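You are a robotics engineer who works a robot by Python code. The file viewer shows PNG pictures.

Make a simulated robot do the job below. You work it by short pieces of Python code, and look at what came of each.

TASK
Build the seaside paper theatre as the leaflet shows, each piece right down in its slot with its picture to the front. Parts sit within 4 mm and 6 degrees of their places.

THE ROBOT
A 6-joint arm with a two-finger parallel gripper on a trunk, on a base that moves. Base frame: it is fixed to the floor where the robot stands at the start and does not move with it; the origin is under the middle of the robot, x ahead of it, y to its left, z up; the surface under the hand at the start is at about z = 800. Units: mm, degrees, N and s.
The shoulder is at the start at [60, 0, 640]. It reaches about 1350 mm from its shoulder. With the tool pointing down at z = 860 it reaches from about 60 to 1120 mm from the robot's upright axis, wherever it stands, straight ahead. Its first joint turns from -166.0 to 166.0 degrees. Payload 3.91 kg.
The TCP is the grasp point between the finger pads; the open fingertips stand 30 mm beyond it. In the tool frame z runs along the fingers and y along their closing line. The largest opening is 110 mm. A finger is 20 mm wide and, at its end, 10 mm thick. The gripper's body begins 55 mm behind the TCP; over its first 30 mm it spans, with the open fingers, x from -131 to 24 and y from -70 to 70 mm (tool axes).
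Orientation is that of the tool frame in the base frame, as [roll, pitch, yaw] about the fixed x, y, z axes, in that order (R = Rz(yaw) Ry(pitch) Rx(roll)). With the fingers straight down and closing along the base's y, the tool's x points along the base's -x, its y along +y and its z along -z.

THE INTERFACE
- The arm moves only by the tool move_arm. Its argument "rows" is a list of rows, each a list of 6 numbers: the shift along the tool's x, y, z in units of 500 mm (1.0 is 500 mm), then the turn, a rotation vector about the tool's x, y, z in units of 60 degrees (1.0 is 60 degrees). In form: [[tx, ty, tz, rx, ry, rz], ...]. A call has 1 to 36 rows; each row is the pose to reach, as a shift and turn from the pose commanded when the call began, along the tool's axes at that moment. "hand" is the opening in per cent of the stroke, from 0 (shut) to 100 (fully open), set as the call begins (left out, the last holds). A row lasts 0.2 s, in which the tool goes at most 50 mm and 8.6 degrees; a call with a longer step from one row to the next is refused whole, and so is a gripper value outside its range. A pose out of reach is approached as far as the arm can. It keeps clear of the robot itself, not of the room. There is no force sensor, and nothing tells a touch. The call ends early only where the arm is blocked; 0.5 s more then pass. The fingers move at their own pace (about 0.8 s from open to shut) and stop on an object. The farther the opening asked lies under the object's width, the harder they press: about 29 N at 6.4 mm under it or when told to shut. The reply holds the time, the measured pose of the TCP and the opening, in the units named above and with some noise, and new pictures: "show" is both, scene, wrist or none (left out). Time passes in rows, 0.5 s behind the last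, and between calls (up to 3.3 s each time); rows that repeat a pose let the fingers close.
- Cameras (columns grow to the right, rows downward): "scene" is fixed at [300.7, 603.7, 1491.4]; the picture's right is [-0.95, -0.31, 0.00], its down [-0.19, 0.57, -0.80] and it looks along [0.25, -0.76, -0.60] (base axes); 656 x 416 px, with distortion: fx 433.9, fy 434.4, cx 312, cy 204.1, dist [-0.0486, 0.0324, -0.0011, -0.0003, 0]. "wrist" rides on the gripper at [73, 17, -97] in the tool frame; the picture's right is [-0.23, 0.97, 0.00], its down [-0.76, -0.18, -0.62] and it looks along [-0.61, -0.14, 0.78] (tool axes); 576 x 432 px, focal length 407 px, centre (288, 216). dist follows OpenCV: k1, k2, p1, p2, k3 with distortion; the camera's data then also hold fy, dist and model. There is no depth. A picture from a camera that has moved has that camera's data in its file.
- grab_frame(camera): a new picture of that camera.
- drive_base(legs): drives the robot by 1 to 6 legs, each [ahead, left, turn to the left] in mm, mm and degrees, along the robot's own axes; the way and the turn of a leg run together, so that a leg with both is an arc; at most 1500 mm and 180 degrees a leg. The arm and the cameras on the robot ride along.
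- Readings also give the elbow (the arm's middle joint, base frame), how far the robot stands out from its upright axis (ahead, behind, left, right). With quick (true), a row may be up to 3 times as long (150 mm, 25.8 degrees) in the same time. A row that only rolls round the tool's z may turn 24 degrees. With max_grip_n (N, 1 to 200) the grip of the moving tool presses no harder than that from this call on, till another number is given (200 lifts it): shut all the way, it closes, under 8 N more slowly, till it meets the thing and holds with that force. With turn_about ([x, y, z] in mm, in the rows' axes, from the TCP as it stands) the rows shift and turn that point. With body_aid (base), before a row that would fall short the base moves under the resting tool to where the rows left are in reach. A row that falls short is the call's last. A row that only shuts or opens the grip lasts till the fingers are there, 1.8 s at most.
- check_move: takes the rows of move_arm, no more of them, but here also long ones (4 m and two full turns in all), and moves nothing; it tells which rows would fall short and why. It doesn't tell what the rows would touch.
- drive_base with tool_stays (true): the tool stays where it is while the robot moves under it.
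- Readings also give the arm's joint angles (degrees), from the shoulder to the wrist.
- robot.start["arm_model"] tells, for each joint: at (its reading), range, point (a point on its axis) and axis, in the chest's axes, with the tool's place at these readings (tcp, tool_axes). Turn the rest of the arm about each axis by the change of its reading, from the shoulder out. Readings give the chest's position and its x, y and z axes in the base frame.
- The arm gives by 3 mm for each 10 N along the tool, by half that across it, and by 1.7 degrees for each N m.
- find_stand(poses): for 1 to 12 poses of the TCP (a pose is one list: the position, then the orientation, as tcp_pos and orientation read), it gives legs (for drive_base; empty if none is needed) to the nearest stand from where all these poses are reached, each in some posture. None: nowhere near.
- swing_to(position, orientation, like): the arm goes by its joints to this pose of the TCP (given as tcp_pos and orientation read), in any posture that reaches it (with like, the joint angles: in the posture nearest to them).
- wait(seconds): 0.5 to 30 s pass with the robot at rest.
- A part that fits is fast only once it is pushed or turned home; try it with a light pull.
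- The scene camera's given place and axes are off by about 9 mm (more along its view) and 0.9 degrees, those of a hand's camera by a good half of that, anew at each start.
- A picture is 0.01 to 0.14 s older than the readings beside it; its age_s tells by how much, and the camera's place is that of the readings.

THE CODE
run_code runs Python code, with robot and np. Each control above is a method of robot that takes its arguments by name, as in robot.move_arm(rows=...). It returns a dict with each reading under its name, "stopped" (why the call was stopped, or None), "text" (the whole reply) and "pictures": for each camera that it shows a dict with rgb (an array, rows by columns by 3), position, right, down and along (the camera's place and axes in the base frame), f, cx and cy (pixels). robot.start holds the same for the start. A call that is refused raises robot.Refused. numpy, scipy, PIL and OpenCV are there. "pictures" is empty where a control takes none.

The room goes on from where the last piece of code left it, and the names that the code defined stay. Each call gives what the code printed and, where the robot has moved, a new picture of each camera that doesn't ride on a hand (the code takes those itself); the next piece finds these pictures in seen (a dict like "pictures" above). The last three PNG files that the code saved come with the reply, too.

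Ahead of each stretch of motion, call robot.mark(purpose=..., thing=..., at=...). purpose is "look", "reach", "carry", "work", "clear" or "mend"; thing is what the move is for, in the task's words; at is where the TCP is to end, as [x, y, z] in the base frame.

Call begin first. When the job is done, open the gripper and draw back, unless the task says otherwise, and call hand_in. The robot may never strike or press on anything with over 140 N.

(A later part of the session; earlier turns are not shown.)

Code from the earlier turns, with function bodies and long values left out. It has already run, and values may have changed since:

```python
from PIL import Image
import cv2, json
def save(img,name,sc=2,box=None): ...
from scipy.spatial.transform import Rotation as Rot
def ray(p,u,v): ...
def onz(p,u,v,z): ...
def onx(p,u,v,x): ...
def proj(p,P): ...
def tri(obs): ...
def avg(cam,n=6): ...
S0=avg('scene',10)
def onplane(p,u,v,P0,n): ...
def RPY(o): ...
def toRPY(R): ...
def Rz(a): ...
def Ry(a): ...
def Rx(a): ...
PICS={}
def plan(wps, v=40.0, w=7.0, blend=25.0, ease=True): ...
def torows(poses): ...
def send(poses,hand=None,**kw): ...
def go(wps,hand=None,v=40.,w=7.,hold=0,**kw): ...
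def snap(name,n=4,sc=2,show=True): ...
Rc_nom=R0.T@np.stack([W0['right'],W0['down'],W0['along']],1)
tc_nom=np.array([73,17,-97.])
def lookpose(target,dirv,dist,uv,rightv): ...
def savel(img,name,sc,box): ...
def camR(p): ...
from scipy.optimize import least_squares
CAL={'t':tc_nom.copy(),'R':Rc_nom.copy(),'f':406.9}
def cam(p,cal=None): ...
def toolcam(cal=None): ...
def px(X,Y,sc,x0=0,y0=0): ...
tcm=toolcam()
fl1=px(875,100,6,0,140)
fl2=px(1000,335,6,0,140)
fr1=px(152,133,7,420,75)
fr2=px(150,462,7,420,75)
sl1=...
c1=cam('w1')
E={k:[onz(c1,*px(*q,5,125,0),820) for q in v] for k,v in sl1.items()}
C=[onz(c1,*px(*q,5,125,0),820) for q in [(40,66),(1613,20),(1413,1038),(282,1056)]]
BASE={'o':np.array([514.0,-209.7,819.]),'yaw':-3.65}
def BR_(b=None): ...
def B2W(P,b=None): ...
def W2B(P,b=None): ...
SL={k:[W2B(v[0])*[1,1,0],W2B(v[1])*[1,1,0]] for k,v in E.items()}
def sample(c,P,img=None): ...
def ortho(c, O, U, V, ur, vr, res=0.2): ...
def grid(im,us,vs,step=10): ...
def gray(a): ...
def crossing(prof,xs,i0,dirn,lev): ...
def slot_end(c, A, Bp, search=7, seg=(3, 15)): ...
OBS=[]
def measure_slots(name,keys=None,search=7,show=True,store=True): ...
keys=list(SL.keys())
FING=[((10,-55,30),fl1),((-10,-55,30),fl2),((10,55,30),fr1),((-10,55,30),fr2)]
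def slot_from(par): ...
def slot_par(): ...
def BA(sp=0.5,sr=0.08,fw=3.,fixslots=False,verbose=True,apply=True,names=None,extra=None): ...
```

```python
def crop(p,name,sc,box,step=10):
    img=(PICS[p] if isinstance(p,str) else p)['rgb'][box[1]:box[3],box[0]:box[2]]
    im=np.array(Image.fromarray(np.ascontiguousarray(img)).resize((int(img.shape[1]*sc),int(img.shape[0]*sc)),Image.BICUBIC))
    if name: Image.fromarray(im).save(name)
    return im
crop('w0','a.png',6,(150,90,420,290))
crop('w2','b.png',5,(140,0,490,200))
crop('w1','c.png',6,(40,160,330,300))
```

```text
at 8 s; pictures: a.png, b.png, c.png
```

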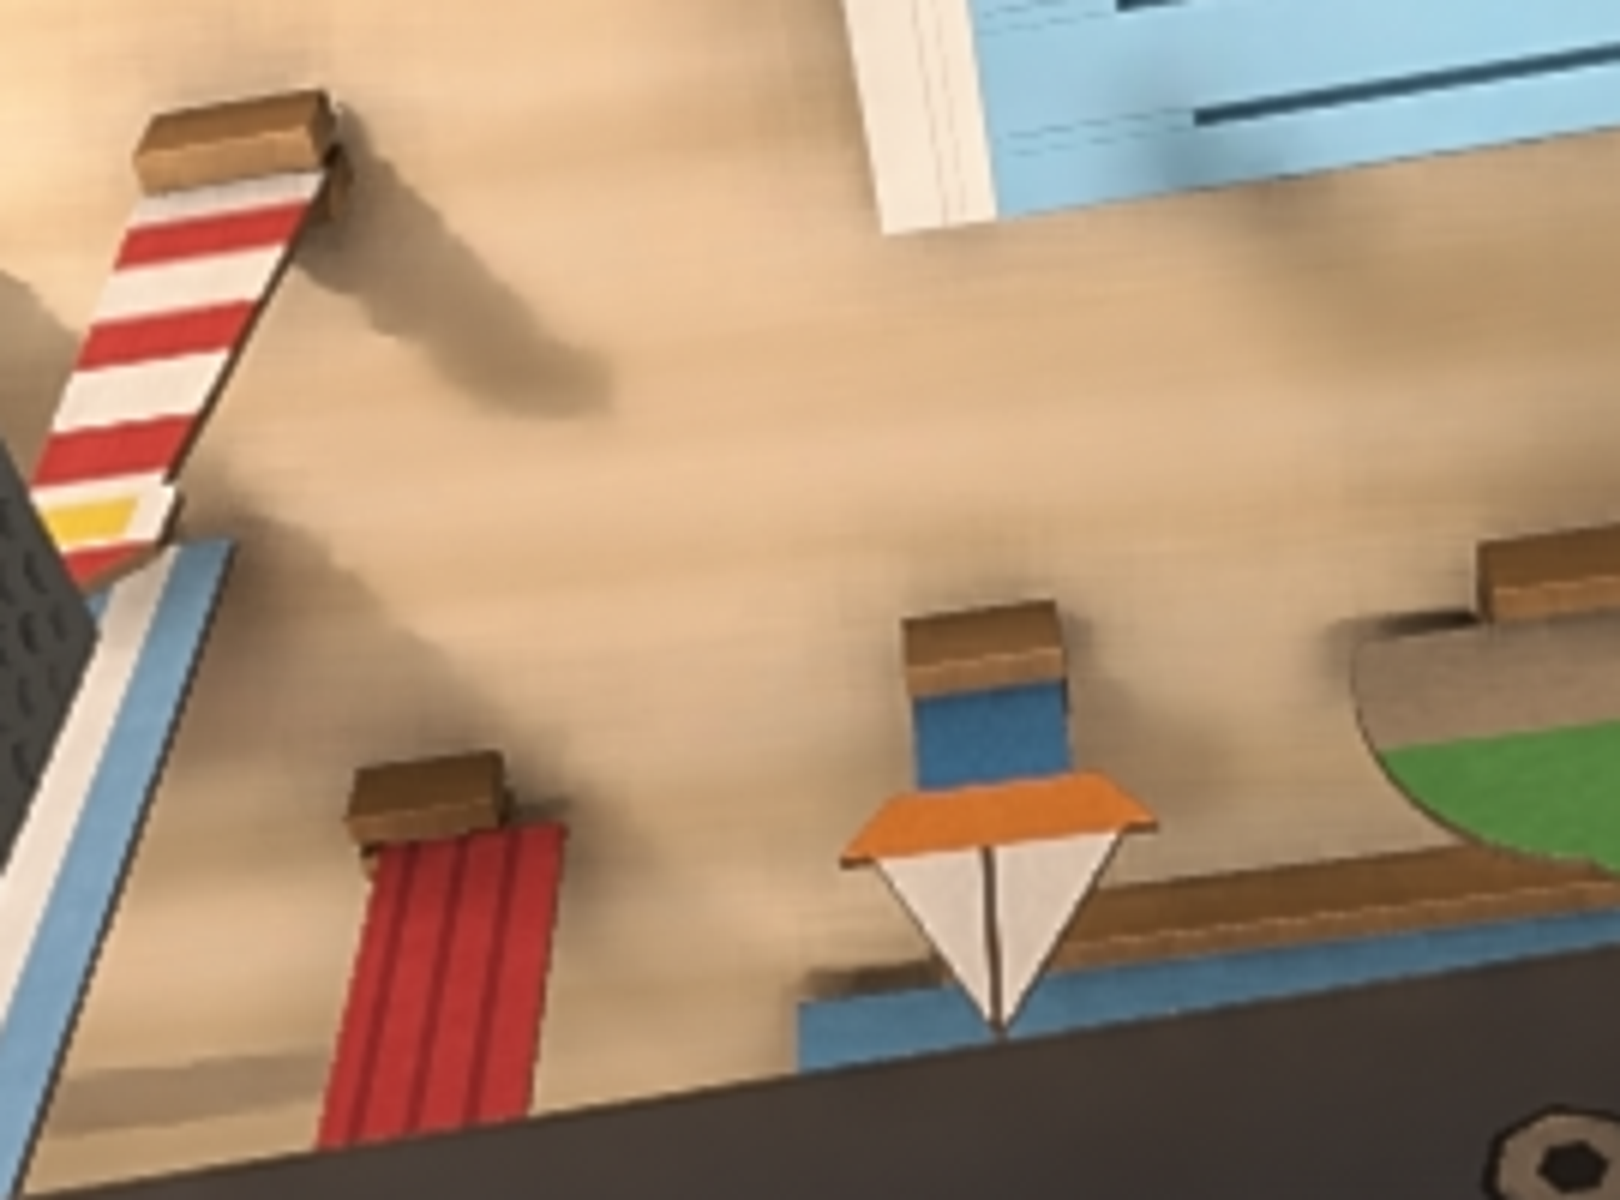

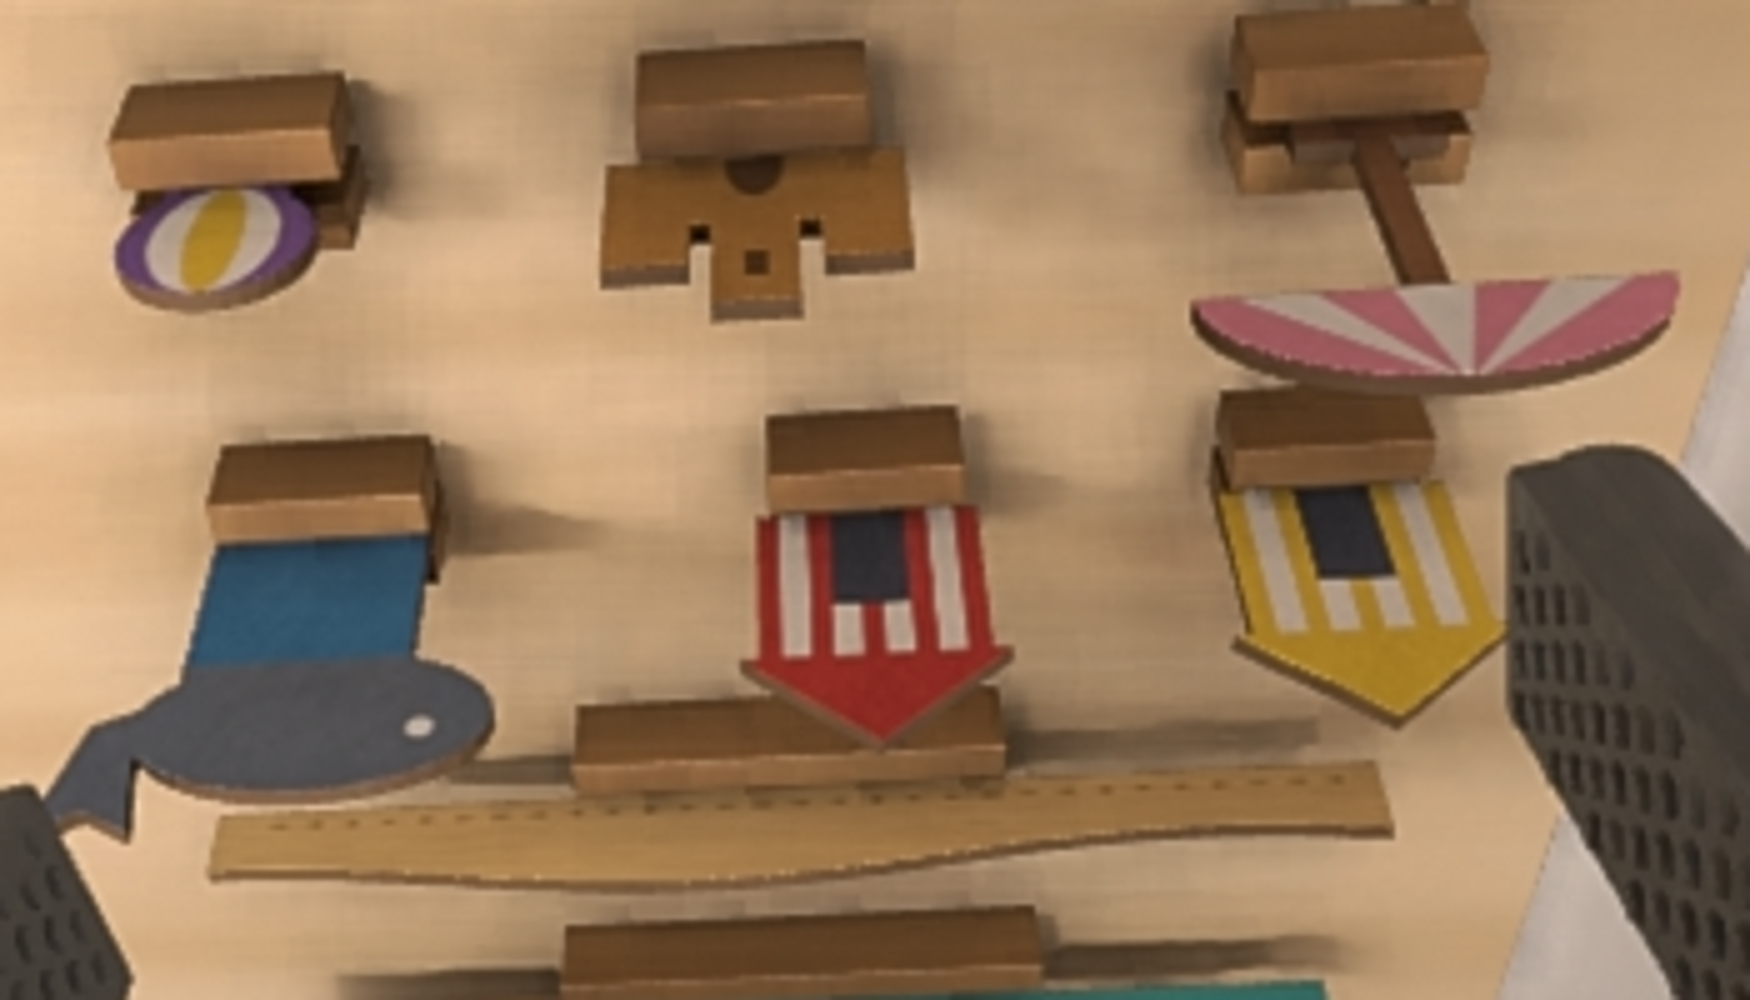

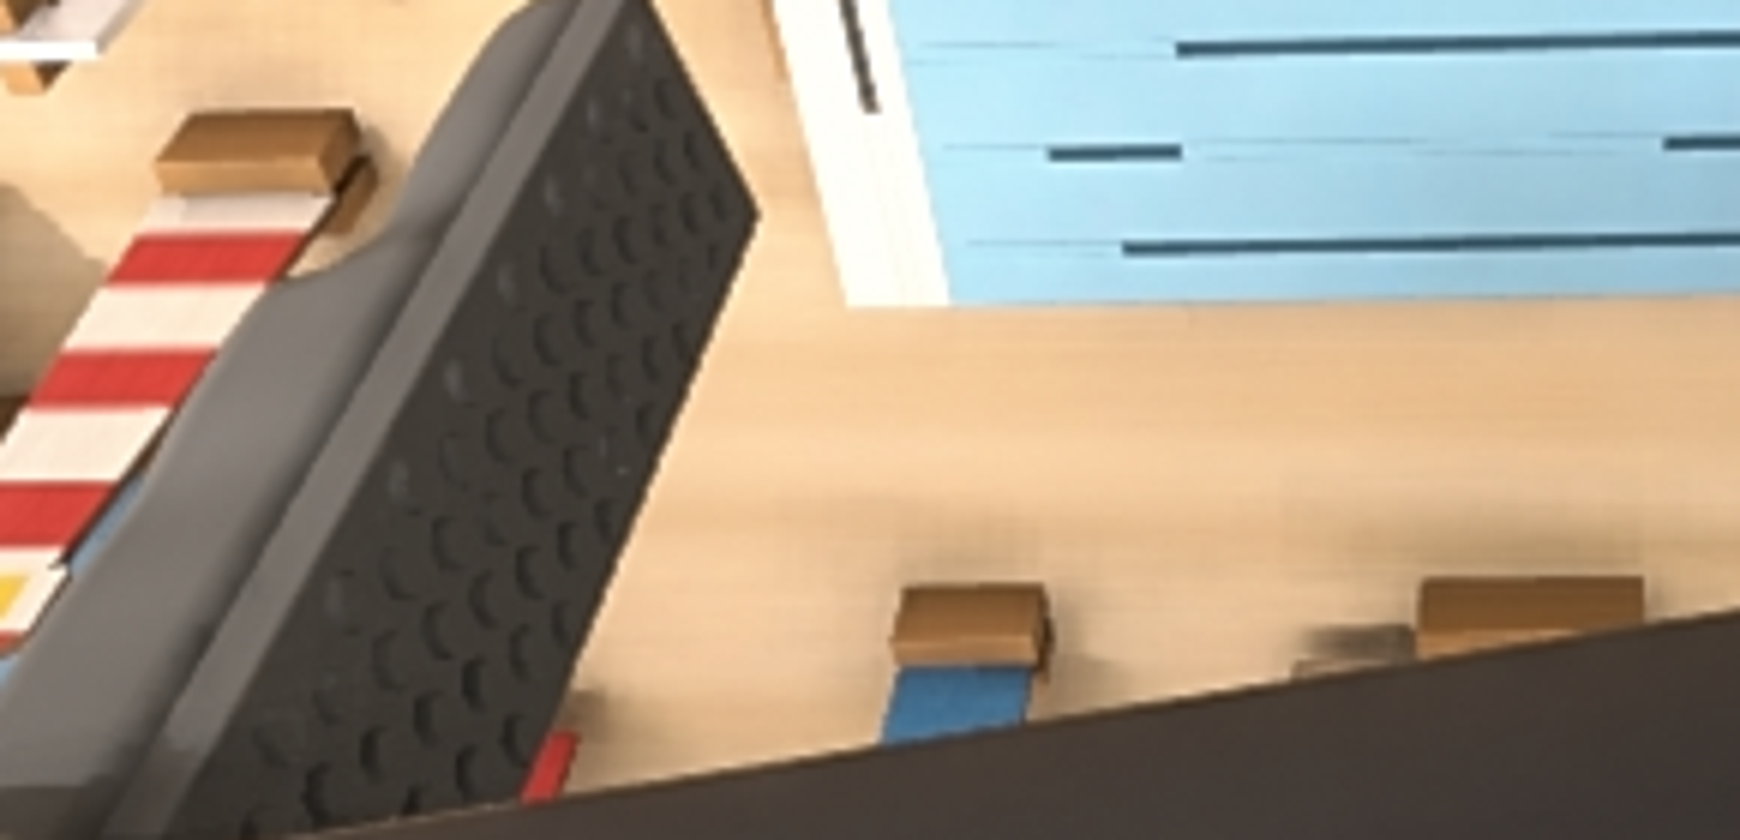

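```python
c0,c1,c2,c3=[cam(n) for n in ('w0','w1','w2','w3')]
A0=lambda X,Y:(c0,*px(X,Y,6,150,90)); A1=lambda X,Y:(c1,*px(X,Y,6,40,160)); A2=lambda X,Y:(c2,*px(X,Y,5,140,0))
for k,ob in {'L stand bot L':[A0(327,89),A1(353,108)],'L stand bot R':[A0(153,116),A1(193,111)],'L top fr R':[A0(133,157),A1(155,160)],'L top fr L':[A0(312,128),A1(320,156)],'L top back L':[A0(325,166),A1(333,190)],
 'boat bot R':[A0(902,620),A1(905,588)],'boat bot L':[A0(1055,601),A1(1044,584)],'boat top R':[A0(907,668),A1(892,638)],'boat top L':[A0(1061,647),A1(1035,632)],'hill bot R':[A0(1478,545),A1(1423,578)],
 'light red1 L':[A0(308,204),A1(308,231)],'light red1 R':[A0(128,230),A1(136,234)],'light red2 L':[A0(256,299),A1(218,349)],'light red3 L':[A0(196,416),A1(116,482)],'arch corner':[A0(566,824),A1(577,733)],'base corner':[A0(885,236),A1(848,307)]}.items():
    X,e=tri(ob); print(k,X,W2B(X),np.round(e,2))
# hill stand in w1 & w2; whale stand
crop('w1','a.png',8,(500,40,576,170))
crop('w2','b.png',6,(0,170,290,310))
crop('w3','c.png',6,(0,0,200,230))
```

```text
L stand bot L [ 575.72 -446.15  799.57] [  75.27 -226.31  -28.91] [0.87 0.87]
L stand bot R [ 574.48 -479.31  797.61] [  76.18 -259.48  -30.87] [0.44 0.44]
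L top fr R [ 574.38 -479.04  814.81] [  76.06 -259.22  -13.68] [0.62 0.62]
L top fr L [ 575.43 -445.84  816.56] [  74.97 -226.02  -11.93] [0.99 0.99]
L top back L [ 582.2  -445.59  818.02] [  81.7  -225.34  -10.47] [0.83 0.83]
boat bot R [ 712.69 -370.29  800.47] [ 207.06 -141.77  -28.02] [0.85 0.85]
boat bot L [ 715.31 -338.61  799.6 ] [ 207.63 -109.98  -28.88] [1.2 1.2]
boat top R [ 713.01 -369.85  816.37] [ 207.35 -141.3   -12.11] [1.28 1.28]
boat top L [ 716.66 -338.64  813.66] [ 208.97 -109.92  -14.83] [1.41 1.41]
hill bot R [ 720.75 -252.43  799.59] [207.49 -23.63 -28.89] [1.28 1.28]
light red1 L [ 584.3  -447.57  827.91] [  83.93 -227.17   -0.58] [0.66 0.66]
light red1 R [ 581.42 -479.51  828.97] [  83.12 -259.24    0.48] [0.63 0.63]
light red2 L [ 582.7  -448.76  864.65] [  82.41 -228.47   36.16] [0.46 0.46]
light red3 L [ 583.34 -451.79  898.52] [  83.24 -231.45   70.03] [0.61 0.61]
arch corner [ 736.97 -449.85  817.06] [ 236.43 -219.59  -11.43] [1.3 1.3]
base corner [ 614.52 -352.43  823.61] [ 107.94 -130.28   -4.88] [1.06 1.06]
at 8 s; pictures: a.png, b.png, c.png
```

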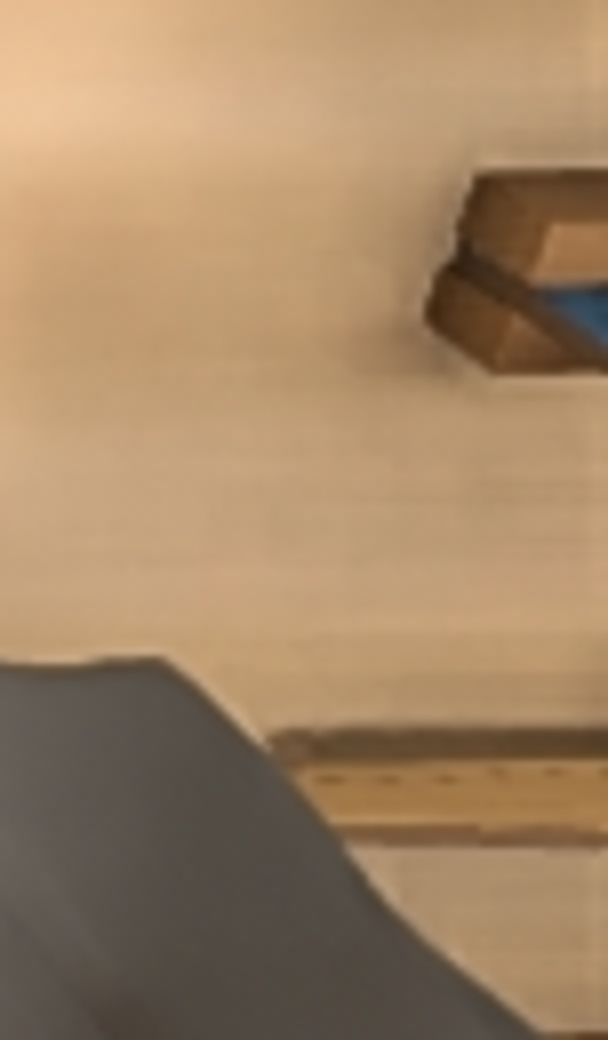

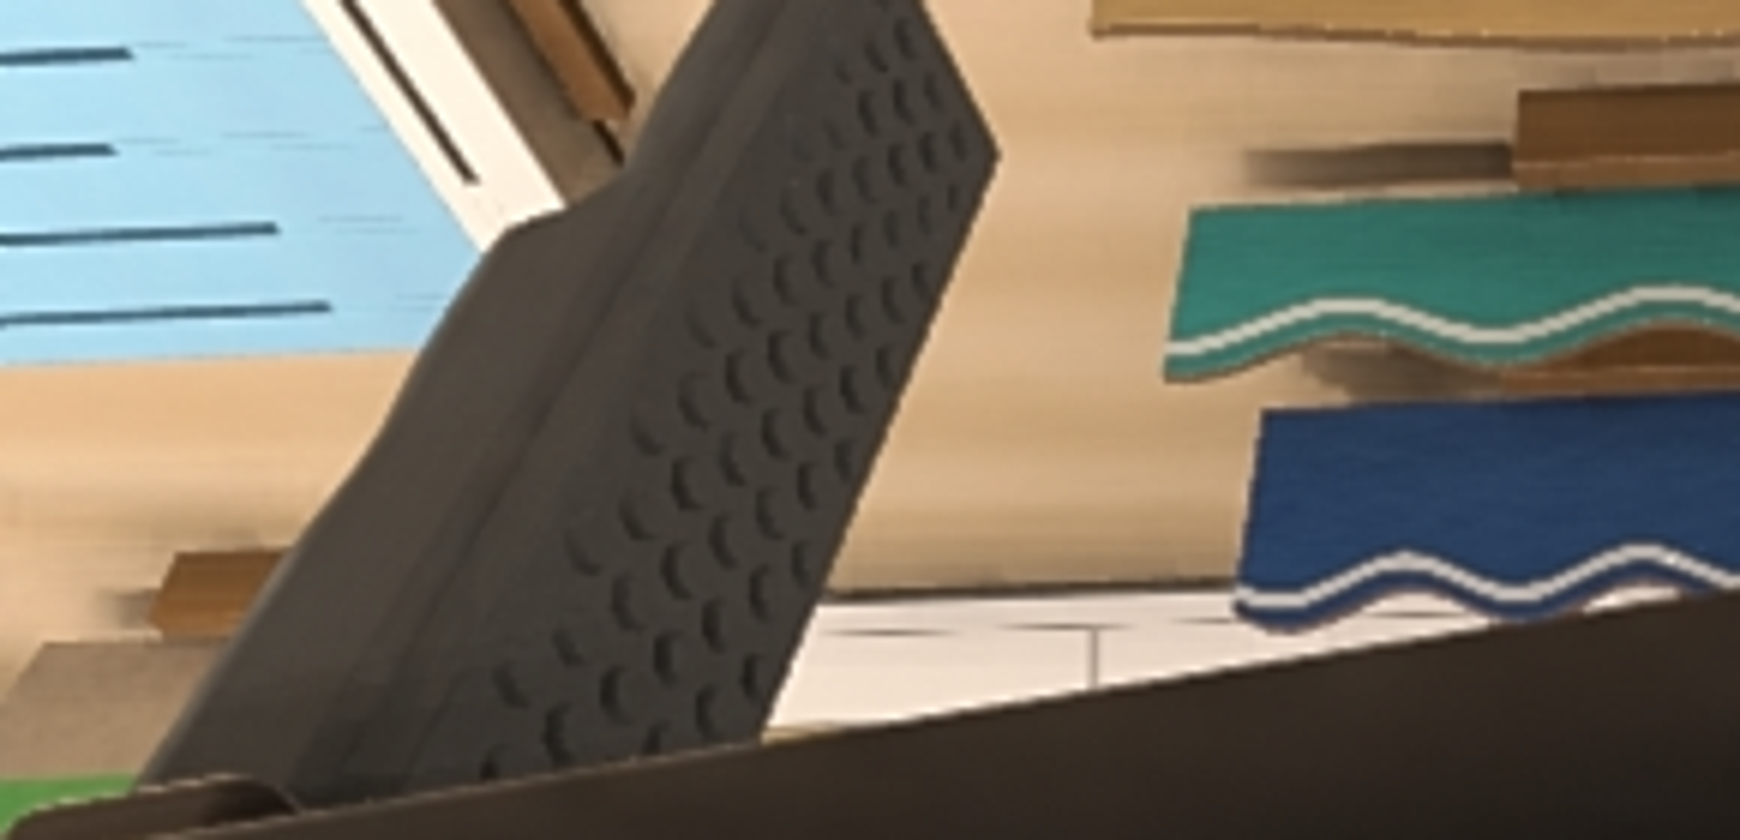

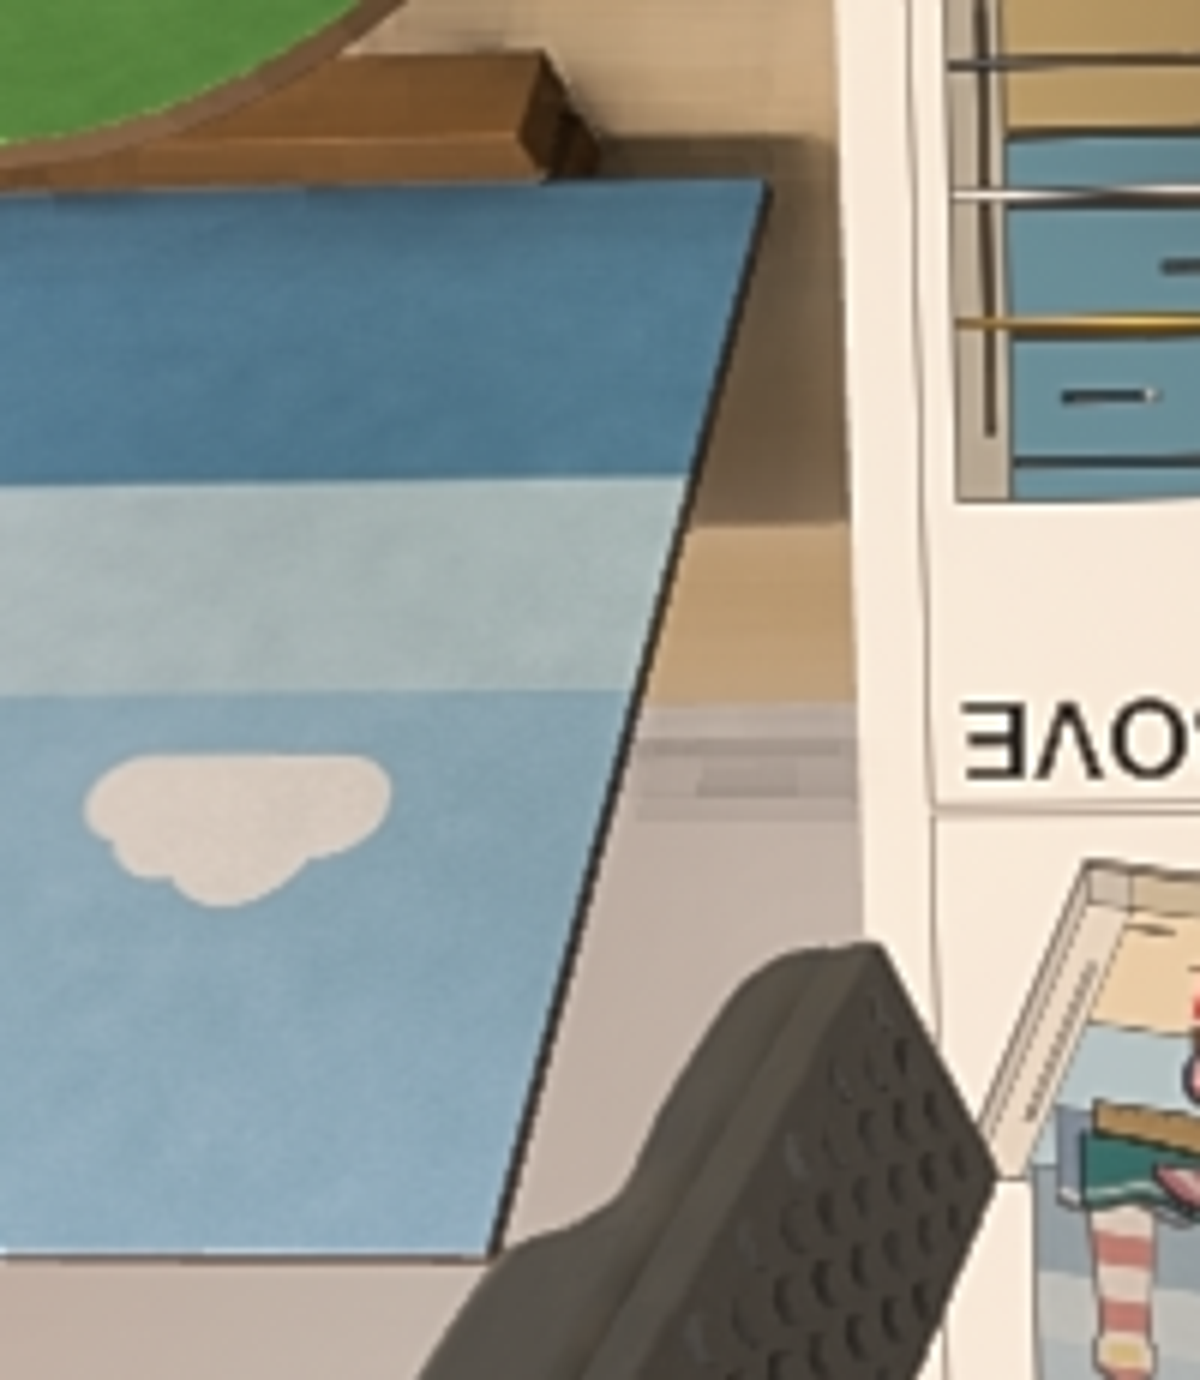

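```python
crop(S0,'a.png',10,(210,85,370,215))
crop(S0,'b.png',10,(180,235,360,395))
crop(S0,'c.png',12,(270,170,400,275))
```

```text
at 8 s; pictures: a.png, b.png, c.png
```

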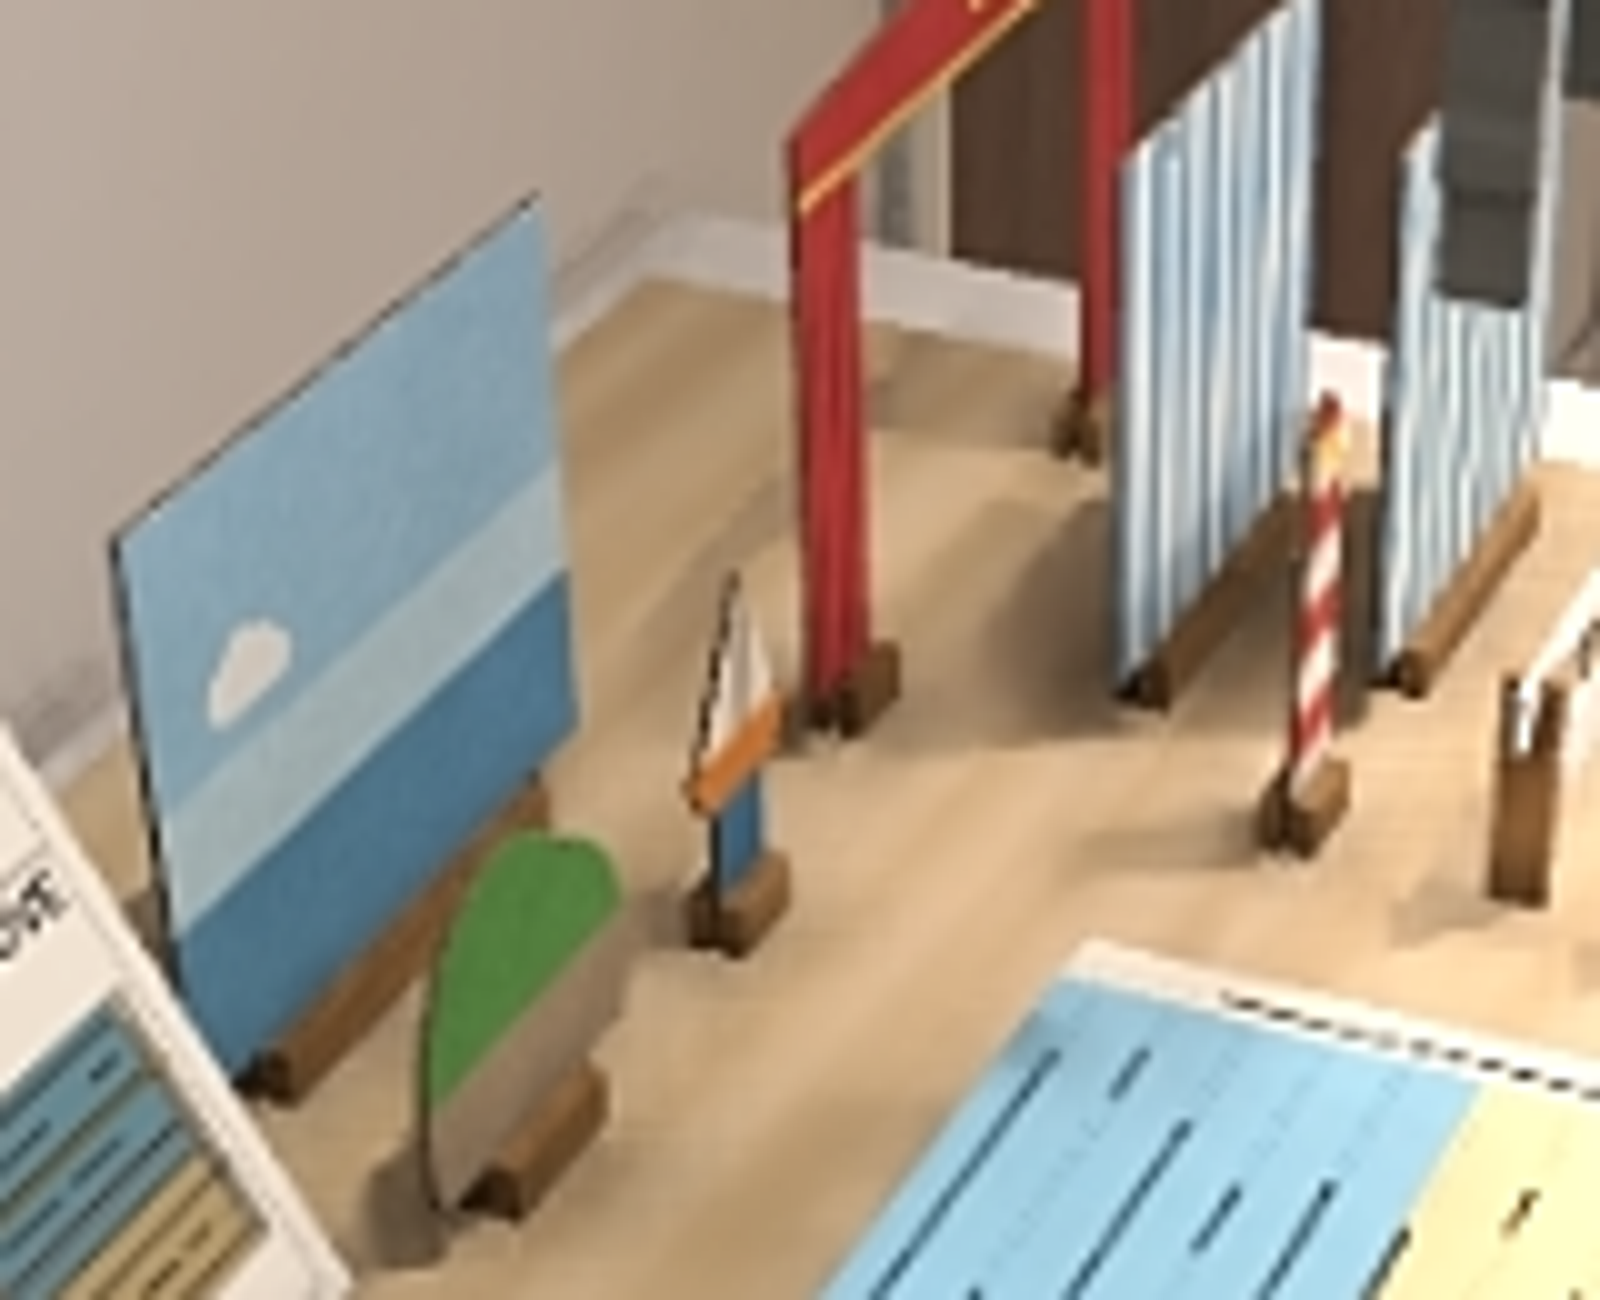

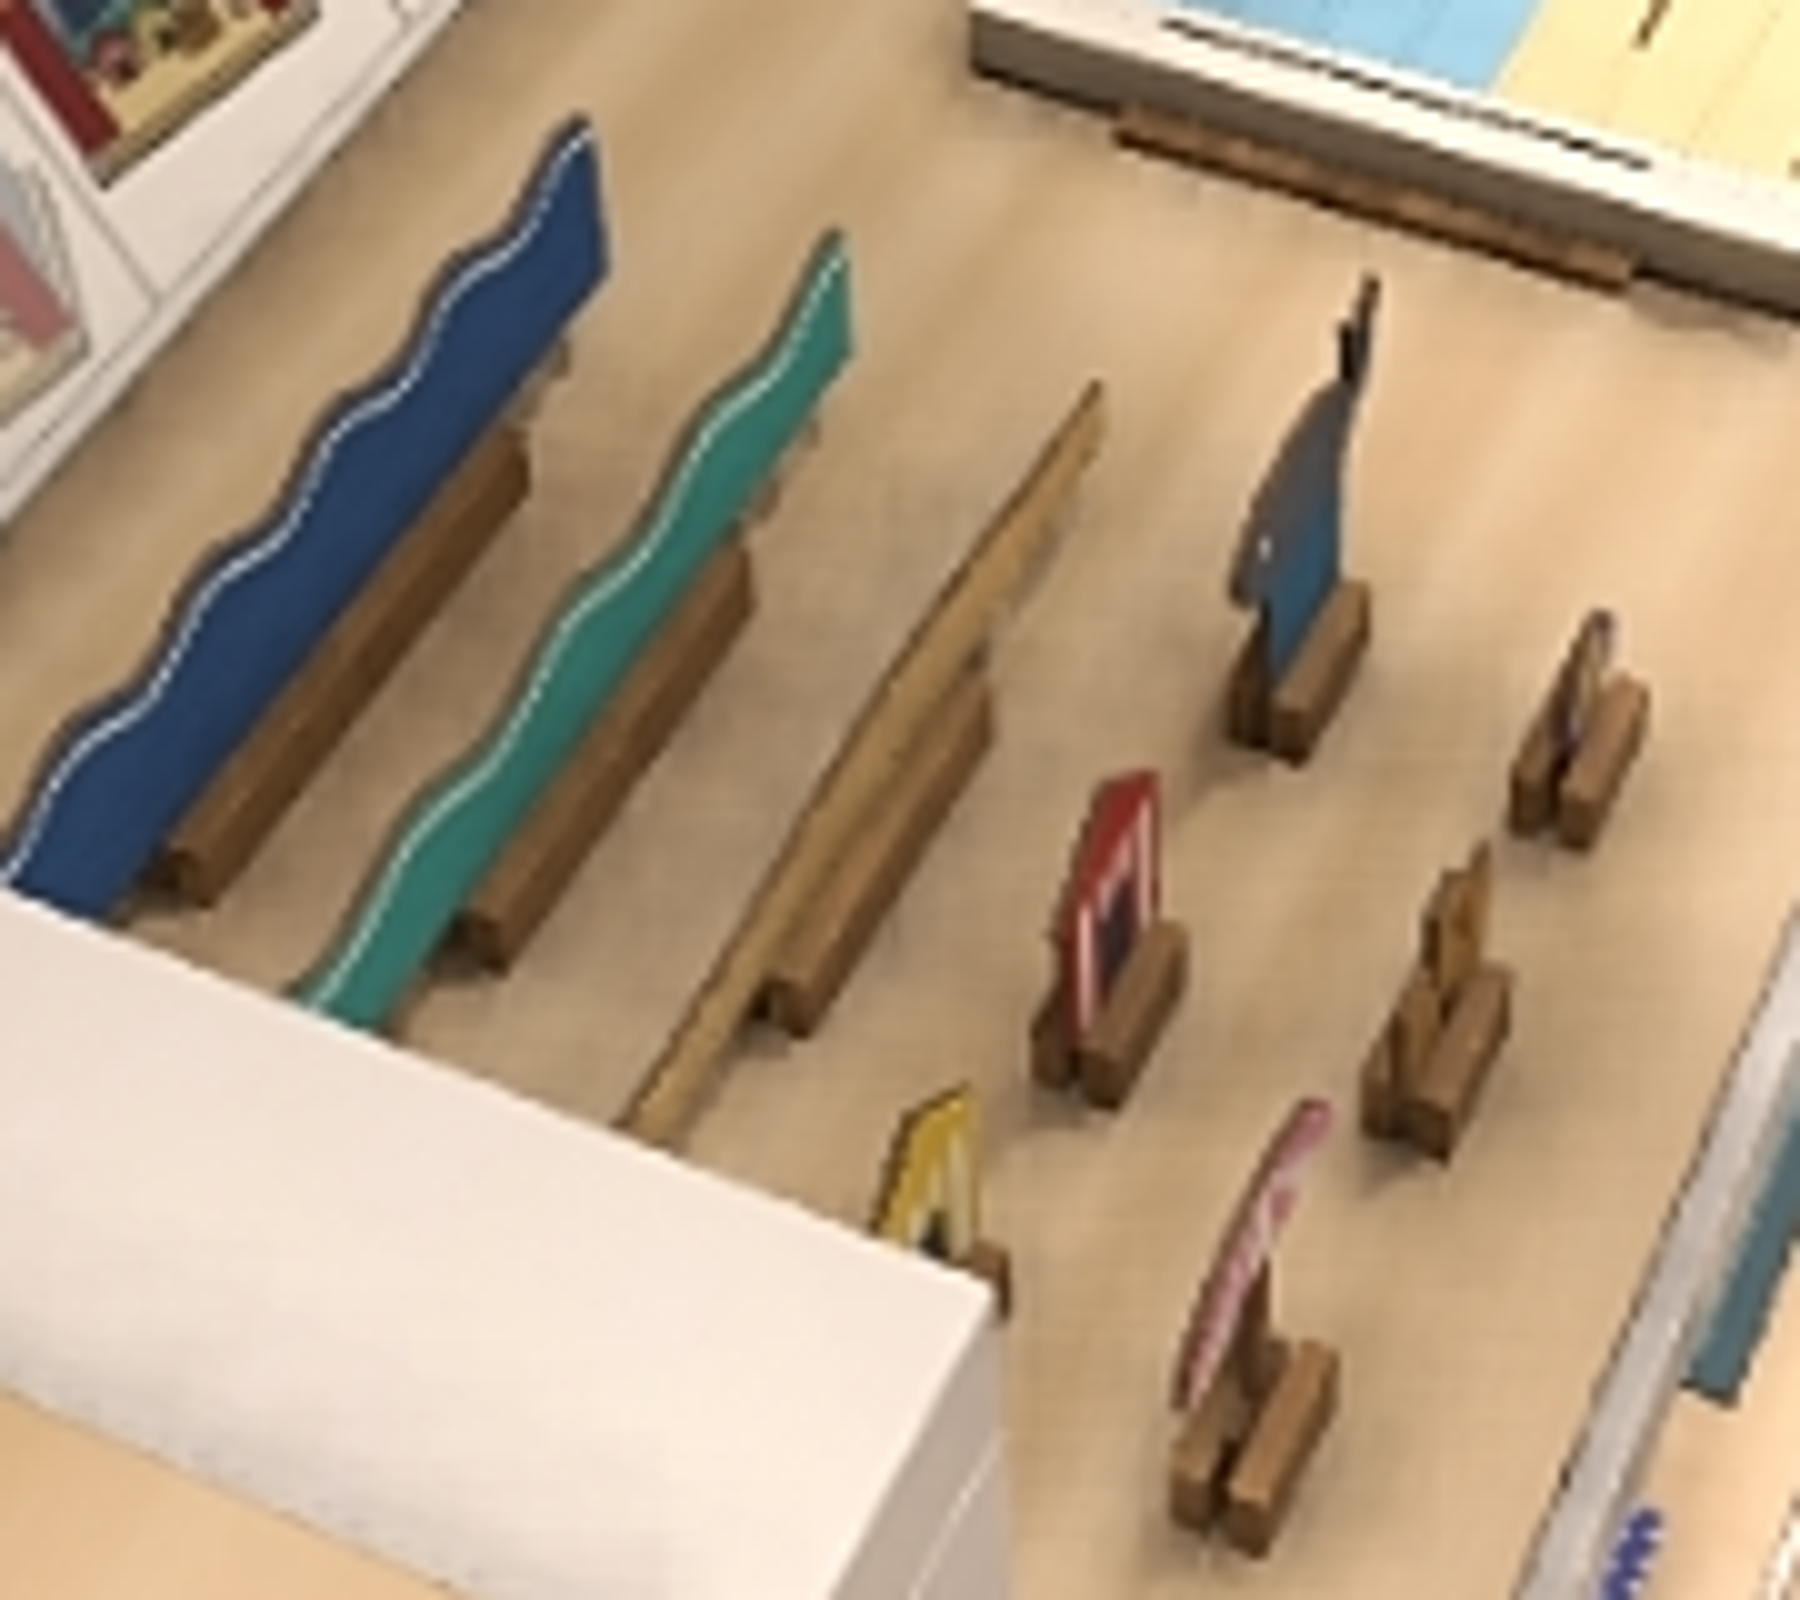

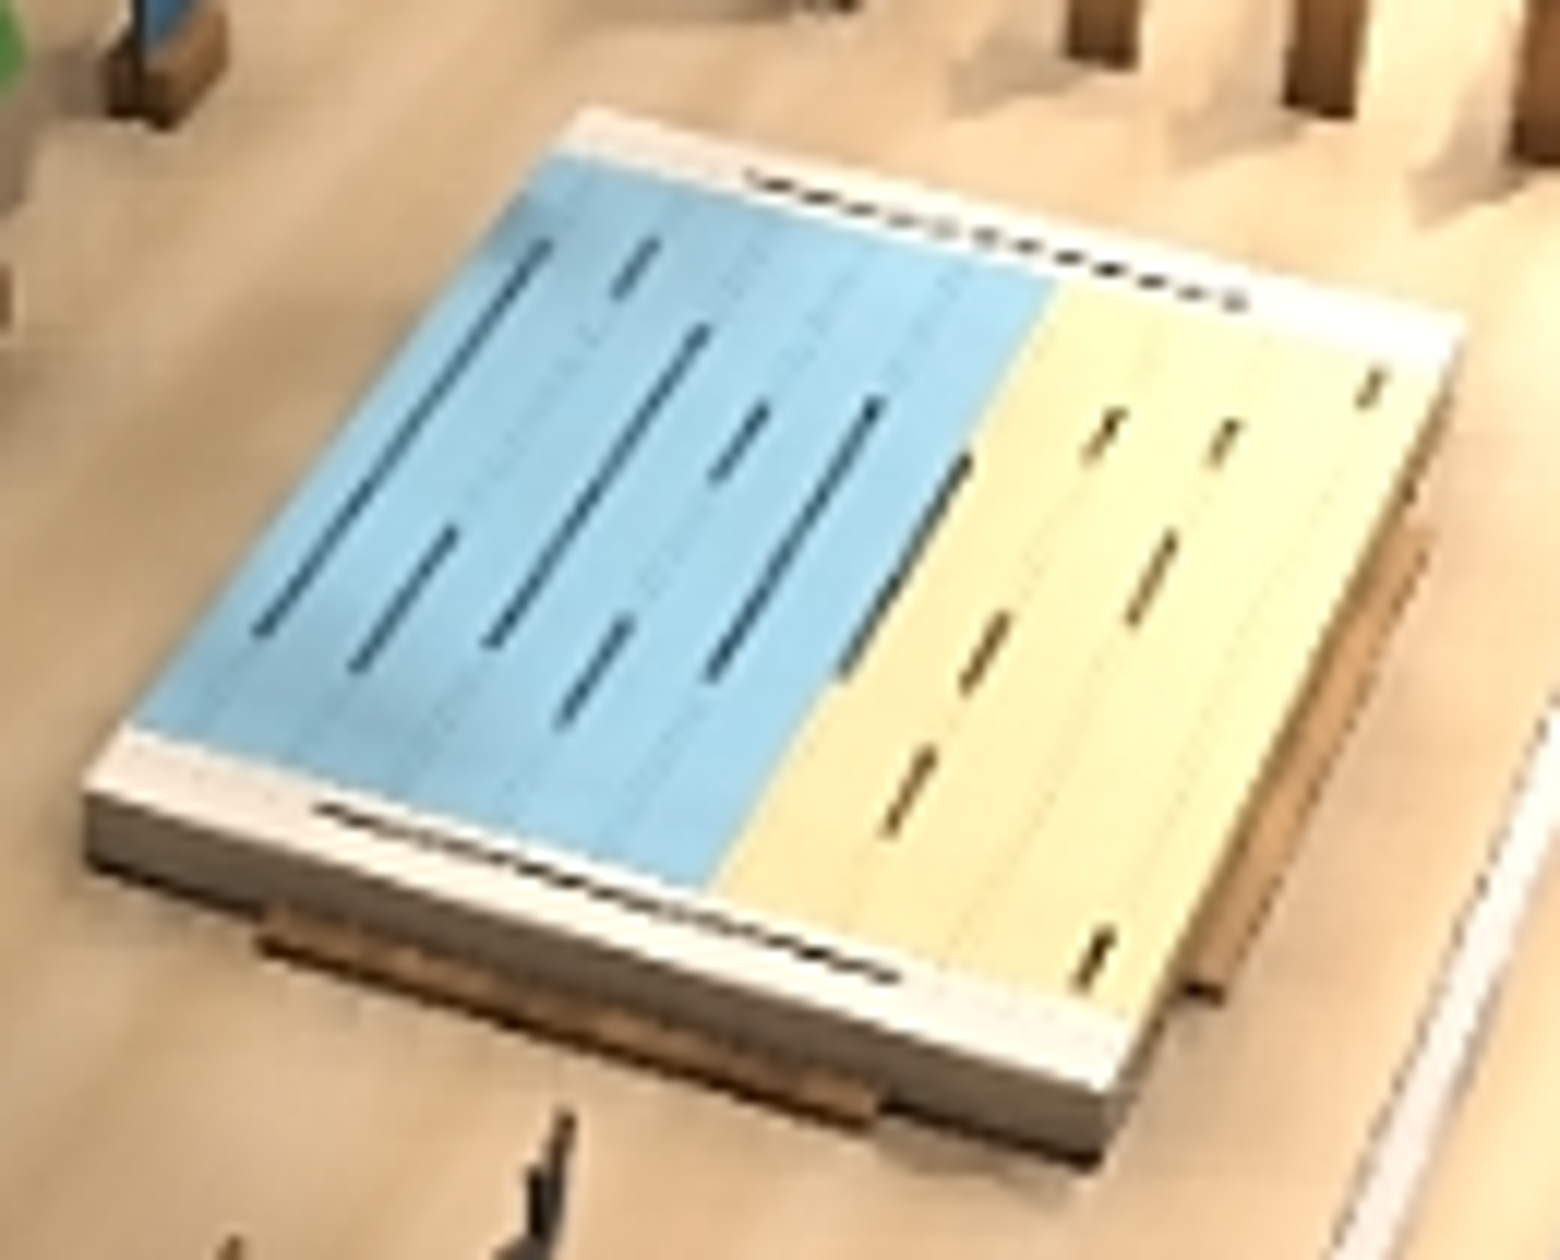

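```python
P0=lambda X,Y:('w0',*px(X,Y,6,150,90)); P1=lambda X,Y:('w1',*px(X,Y,6,40,160)); P2=lambda X,Y:('w2',*px(X,Y,5,140,0))
P1b=lambda X,Y:('w1',*px(X,Y,8,500,40)); P2b=lambda X,Y:('w2',*px(X,Y,6,0,170)); P3=lambda X,Y:('w3',*px(X,Y,6,0,0))
Sa=lambda X,Y:('S',*px(X,Y,10,210,85)); Sb=lambda X,Y:('S',*px(X,Y,10,180,235)); Sc=lambda X,Y:('S',*px(X,Y,12,270,170))
TIE={ # name:(on table?, obs)
'Lst botL':(1,[P0(327,89),P1(353,108),Sa(1313,857)]),'Lst botR':(1,[P0(153,116),P1(193,111)]),'Lst topR':(0,[P0(133,157),P1(155,160),Sa(1347,765)]),'Lst topL':(0,[P0(312,128),P1(320,156)]),
'boat botR':(1,[P0(902,620),P1(905,588)]),'boat botL':(1,[P0(1055,601),P1(1044,584),Sa(745,958)]),'boat topR':(0,[P0(907,668),P1(892,638),Sa(788,857)]),
'hill botR':(1,[P0(1478,545),P1(1423,578),P2b(177,552),Sa(607,1112)]),'hill botL':(1,[P1(1644,577),Sa(520,1222)]),
'light red1L':(0,[P0(308,204),P1(308,231)]),'light red2L':(0,[P0(256,299),P1(218,349)]),'light red3L':(0,[P0(196,416),P1(116,482)]),
'light tip':(0,[('w1',*px(148,815,6,0,140)),Sa(1331,395)]),'boat tip':(0,[P0(998,1035),Sa(734,570)]),
'arch corner':(0,[P0(566,824),P1(577,733)]),
'sky BR':(0,[P0(799,1003),Sa(580,730)]),'sky TL':(0,[P3(490,1252),Sa(120,542)]),'sky bandL':(0,[P3(690,474),Sa(180,935)]),'skyst botL':(1,[P3(543,50),Sa(293,1108)]),
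'whale botR':(1,[P1b(475,173),P2(222,448)]),'whale topR':(0,[P1b(547,222),P2(207,503),Sb(1370,590)]),'whale botL':(1,[P2(431,435),Sb(1302,770)]),'whale eye':(0,[P2(419,726),Sb(1265,548)]),
'ball botL':(1,[P2(345,72),Sb(1585,853)]),'ball topR':(0,[P2(110,141),Sb(1648,688)]),'castle botL':(1,[P2(864,40),Sb(1445,1163)]),'para botL':(1,[P2(1468,6),Sb(1263,1560)]),'hutR botL':(1,[P2(958,405),Sb(1115,1110)]),
'dune botL':(1,[P2(1001,687),Sb(805,1040)]),'waveG botL':(1,[P2(1036,906),Sb(502,977)]),'waveG cornerR':(0,[P2b(1191,208),Sb(853,352)]),'waveB cornerR':(0,[P2b(1262,409),Sb(610,270)]),
}
SOBS=[('sky',0,547,238),('sky',1,257,637),('light',0,655,237),('light',1,617,299),('hill',0,454,526),('hill',1,353,673),('waveB',0,705,322),('waveB',1,487,648),('boat',0,766,402),('boat',1,715,484),('whale',0,628,618),('whale',1,560,728),('waveG',0,878,398),('waveG',1,709,683),('dune',0,968,454),('dune',1,841,682),('parasol',0,1120,406),('parasol',1,1090,464),('hutY',0,1004,614),('hutY',1,964,693),('hutR',0,930,747),('hutR',1,887,836),('castle',0,1173,532),('castle',1,1131,626),('ball',0,1235,418),('ball',1,1214,468),('archL',0,1108,928),('archL',1,1082,992)]
SOBS=[(k,e,*px(X,Y,12,270,170)) for k,e,X,Y in SOBS]
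SC=dict(S0); ZT=[805.]; TP={}; DP={}
RS0=camR(S0)
def scam(x):
    R=Rot.from_rotvec(np.radians(x[3:6])).as_matrix()@RS0; c=dict(S0); c.update(position=S0['position']+x[:3],right=R[:,0],down=R[:,1],along=R[:,2],cx=S0['cx']-.5,cy=S0['cy']-.5); return c
XS=np.zeros(6)
def pcam(n,cal=None,d=None):
    p=PICS[n]; d=DP.get(n,np.zeros(6)) if d is None else d
    c=cam({'cmd_p':p['cmd_p']+d[:3],'cmd_R':Rot.from_rotvec(np.radians(d[3:])).as_matrix()@p['cmd_R'],'rgb':p['rgb']},cal); return c
def BA2(sp=0.5,sr=0.08,fw=3.,verbose=2,apply=True,extra=None):
    global XS
    names=sorted(set(o[0] for o in OBS)|set(o[0] for t in TIE.values() for o in t[1] if o[0]!='S')); s0=slot_par(); tk=list(TIE)
    byn={n:[o for o in OBS if o[0]==n] for n in names}
    tb={n:[(i,o[1],o[2]) for i,k in enumerate(tk) for o in TIE[k][1] if o[0]==n] for n in names+['S']}
    tabi=[i for i,k in enumerate(tk) if TIE[k][0]]
    T0=np.array([TP[k] if k in TP else tri([((SC if o[0]=='S' else cam(o[0])),o[1],o[2]) for o in TIE[k][1]])[0] for k in tk])
    a=18; b_=a+len(s0); c_=b_+6*len(names)
    def unpack(x):
        cal={'t':tc_nom+x[:3],'R':Rot.from_rotvec(np.radians(x[3:6])).as_matrix()@Rc_nom,'f':406.9*(1+x[6]/100)}
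        return cal,{'o':x[7:10],'yaw':x[10]},slot_from(x[a:b_]),x[b_:c_].reshape(-1,6),x[c_:].reshape(-1,3)
    def res(x):
        cal,b,sl,d,T=unpack(x); r=[x[:3]/4,x[3:6]/0.5,[x[6]/0.05],x[11:14]/8,x[14:17]/0.8,(T[tabi,2]-x[17])/0.2]
        for i,n in enumerate(names):
            c=pcam(n,cal,d[i]); r+=[d[i,:3]/sp,d[i,3:]/sr]
            if byn[n]: r.append(((proj(c,B2W(np.array([sl[o[1]][o[2]] for o in byn[n]]),b))-np.array([o[3:5] for o in byn[n]]))/0.2).ravel())
            if tb[n]: r.append(((proj(c,T[[t[0] for t in tb[n]]])-np.array([t[1:] for t in tb[n]]))/0.5).ravel())
        c=scam(x[11:17])
        r.append(((proj(c,B2W(np.array([sl[o[0]][o[1]] for o in SOBS]),b))-np.array([o[2:] for o in SOBS]))/0.4).ravel())
        r.append(((proj(c,T[[t[0] for t in tb['S']]])-np.array([t[1:] for t in tb['S']]))/0.6).ravel())
        r.append(((proj(toolcam(cal),[f[0] for f in FING])-np.array([f[1] for f in FING]))/fw).ravel())
        r.append((x[a:b_]-s0)/20)
        r.append([(sl['wallL'][0][1]+sl['wallR'][0][1])/0.01,(sl['dune'][0][0]-SL['dune'][0][0])/0.01])
        if extra: r.append(extra(cal,b,sl))
        return np.concatenate(r)
    x0=np.concatenate([CAL['t']-tc_nom,np.degrees(Rot.from_matrix(CAL['R']@Rc_nom.T).as_rotvec()),[0],BASE['o'],[BASE['yaw']],XS,ZT,s0,np.concatenate([DP.get(n,np.zeros(6)) for n in names]),T0.ravel()])
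    R=least_squares(res,x0,loss='soft_l1',f_scale=2.0,x_scale='jac',max_nfev=25); cal,b,sl,d,T=unpack(R.x)
    sd=np.sqrt(np.diag(np.linalg.inv(R.jac.T@R.jac)))
    if verbose:
        print('cost',R.cost,'n',len(R.fun),len(x0)); print('dt',R.x[:3],'drot',R.x[3:6],'sd',sd[:6]); print('base',b,'sd',sd[7:11],'zt',R.x[17],sd[17],'scene',R.x[11:17])
        for i,n in enumerate(names): print(n,d[i])
        print('fing',(proj(toolcam(cal),[f[0] for f in FING])-np.array([f[1] for f in FING])).ravel())
    if verbose>1:
        for i,k in enumerate(keys): print(k,R.x[a+3*i:a+3+3*i])
        for i,k in enumerate(tk): print(k,T[i],W2B(T[i],b))
    if apply:
        CAL.update(cal); BASE.update(b); SL.update(sl); XS=R.x[11:17].copy(); SC.update(scam(XS)); ZT[0]=R.x[17]; TP.update({k:T[i] for i,k in enumerate(tk)}); DP.update({n:d[i] for i,n in enumerate(names)})
BA2()
```

```text
cost 26.883975200752243 n 411 189
dt [ 1.85  0.76 -8.2 ] drot [ 0.63 -0.19  0.35] sd [0.91 0.64 1.34 0.09 0.17 0.13]
base {'o': array([ 515.37, -214.95,  828.55]), 'yaw': np.float64(-3.7883277292880324)} sd [1.17 0.81 1.5  0.13] zt 807.2809949098504 1.6063064520084884 scene [ 6.18  0.52 12.31 -0.11  0.62  1.  ]
w0 [-0.17 -0.15 -0.46 -0.01  0.08 -0.04]
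w1 [ 0.25  0.18  1.29 -0.03 -0.14 -0.05]
w2 [-0.01 -0.09 -0.28 -0.    0.02  0.1 ]
w3 [-0.09  0.06 -0.14  0.01  0.02 -0.  ]
fing [-0.18 -0.61  0.52  1.31 -0.13 -1.4   0.26  2.35]
archR [-91.35 -97.92  18.43]
archL [-91.31  97.76  18.61]
ball [-67.35 -65.87  18.4 ]
castle [-67.33 -15.97  33.45]
parasol [-43.37 -58.    21.32]
hutY [-43.35  19.82  27.28]
hutR [-43.35  65.86  27.63]
dune [-19.35  -0.11  79.94]
waveG [  4.63  -0.09 100.34]
boat [ 26.58 -23.89  30.5 ]
whale [26.56 58.02 36.6 ]
waveB [ 48.57   0.04 120.5 ]
light [ 70.55 -73.89  24.41]
hill [70.56 51.92 50.6 ]
sky [ 92.57   0.05 150.45]
wallR [-116.83    0.54  120.2 ]
wallL [116.83   0.61 120.36]
Lst botL [ 572.41 -442.75  807.28] [  71.97 -223.53  -21.27]
Lst botR [ 570.25 -474.27  807.26] [  71.89 -255.13  -21.29]
Lst topR [ 571.63 -475.75  820.93] [  73.37 -256.52   -7.62]
Lst topL [ 572.83 -443.13  822.51] [  72.41 -223.89   -6.04]
boat botR [ 707.93 -368.59  807.28] [ 202.29 -140.58  -21.27]
boat botL [ 709.92 -337.23  807.28] [ 202.2  -109.16  -21.27]
boat topR [ 708.4  -368.21  822.81] [ 202.74 -140.17   -5.74]
hill botR [ 715.27 -252.71  807.31] [201.96 -24.47 -21.24]
hill botL [ 718.83 -203.07  807.29] [202.24  25.29 -21.26]
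light red1L [ 581.49 -444.8   833.8 ] [  81.16 -224.99    5.25]
light red2L [ 579.83 -446.    870.08] [  79.58 -226.29   41.54]
light red3L [ 580.29 -448.9   903.71] [  80.24 -229.16   75.16]
light tip [ 579.56 -459.19  950.23] [  80.19 -239.47  121.68]
boat tip [ 716.4  -355.53  920.94] [ 209.88 -126.99   92.39]
arch corner [ 731.01 -446.59  824.43] [ 230.47 -216.88   -4.12]
sky BR [ 793.29 -411.27  824.22] [ 290.29 -177.53   -4.33]
sky TL [ 807.68 -194.81  996.56] [290.34  39.4  168.01]
sky bandL [ 803.93 -192.89  885.19] [286.48  41.07  56.64]
skyst botL [ 798.89 -229.81  807.28] [283.89   3.9  -21.27]
whale botR [484.42  39.84 807.24] [-47.71 252.19 -21.3 ]
whale topR [484.61  39.97 822.64] [-47.53 252.32  -5.91]
whale botL [486.68  75.62 807.28] [-47.83 288.03 -21.27]
whale eye [494.04  78.07 872.56] [-40.64 290.97  44.01]
ball botL [426.6   77.79 807.28] [-107.92  286.24  -21.26]
ball topR [424.12  46.86 824.6 ] [-108.34  255.2    -3.95]
castle botL [431.74 152.77 807.28] [-107.74  361.39  -21.27]
para botL [437.97 237.86 807.31] [-107.15  446.71  -21.24]
hutR botL [492.54 163.4  807.29] [-47.78 376.02 -21.26]
dune botL [553.5  168.73 807.29] [ 12.69 385.36 -21.26]
waveG botL [613.96 174.49 807.27] [ 72.65 395.1  -21.27]
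waveG cornerR [610.24  16.36 825.16] [ 79.38 237.07  -3.39]
waveB cornerR [670.2   12.33 825.35] [139.47 237.01  -3.19]
at 8 s; pictures: none, as the robot has not moved
```

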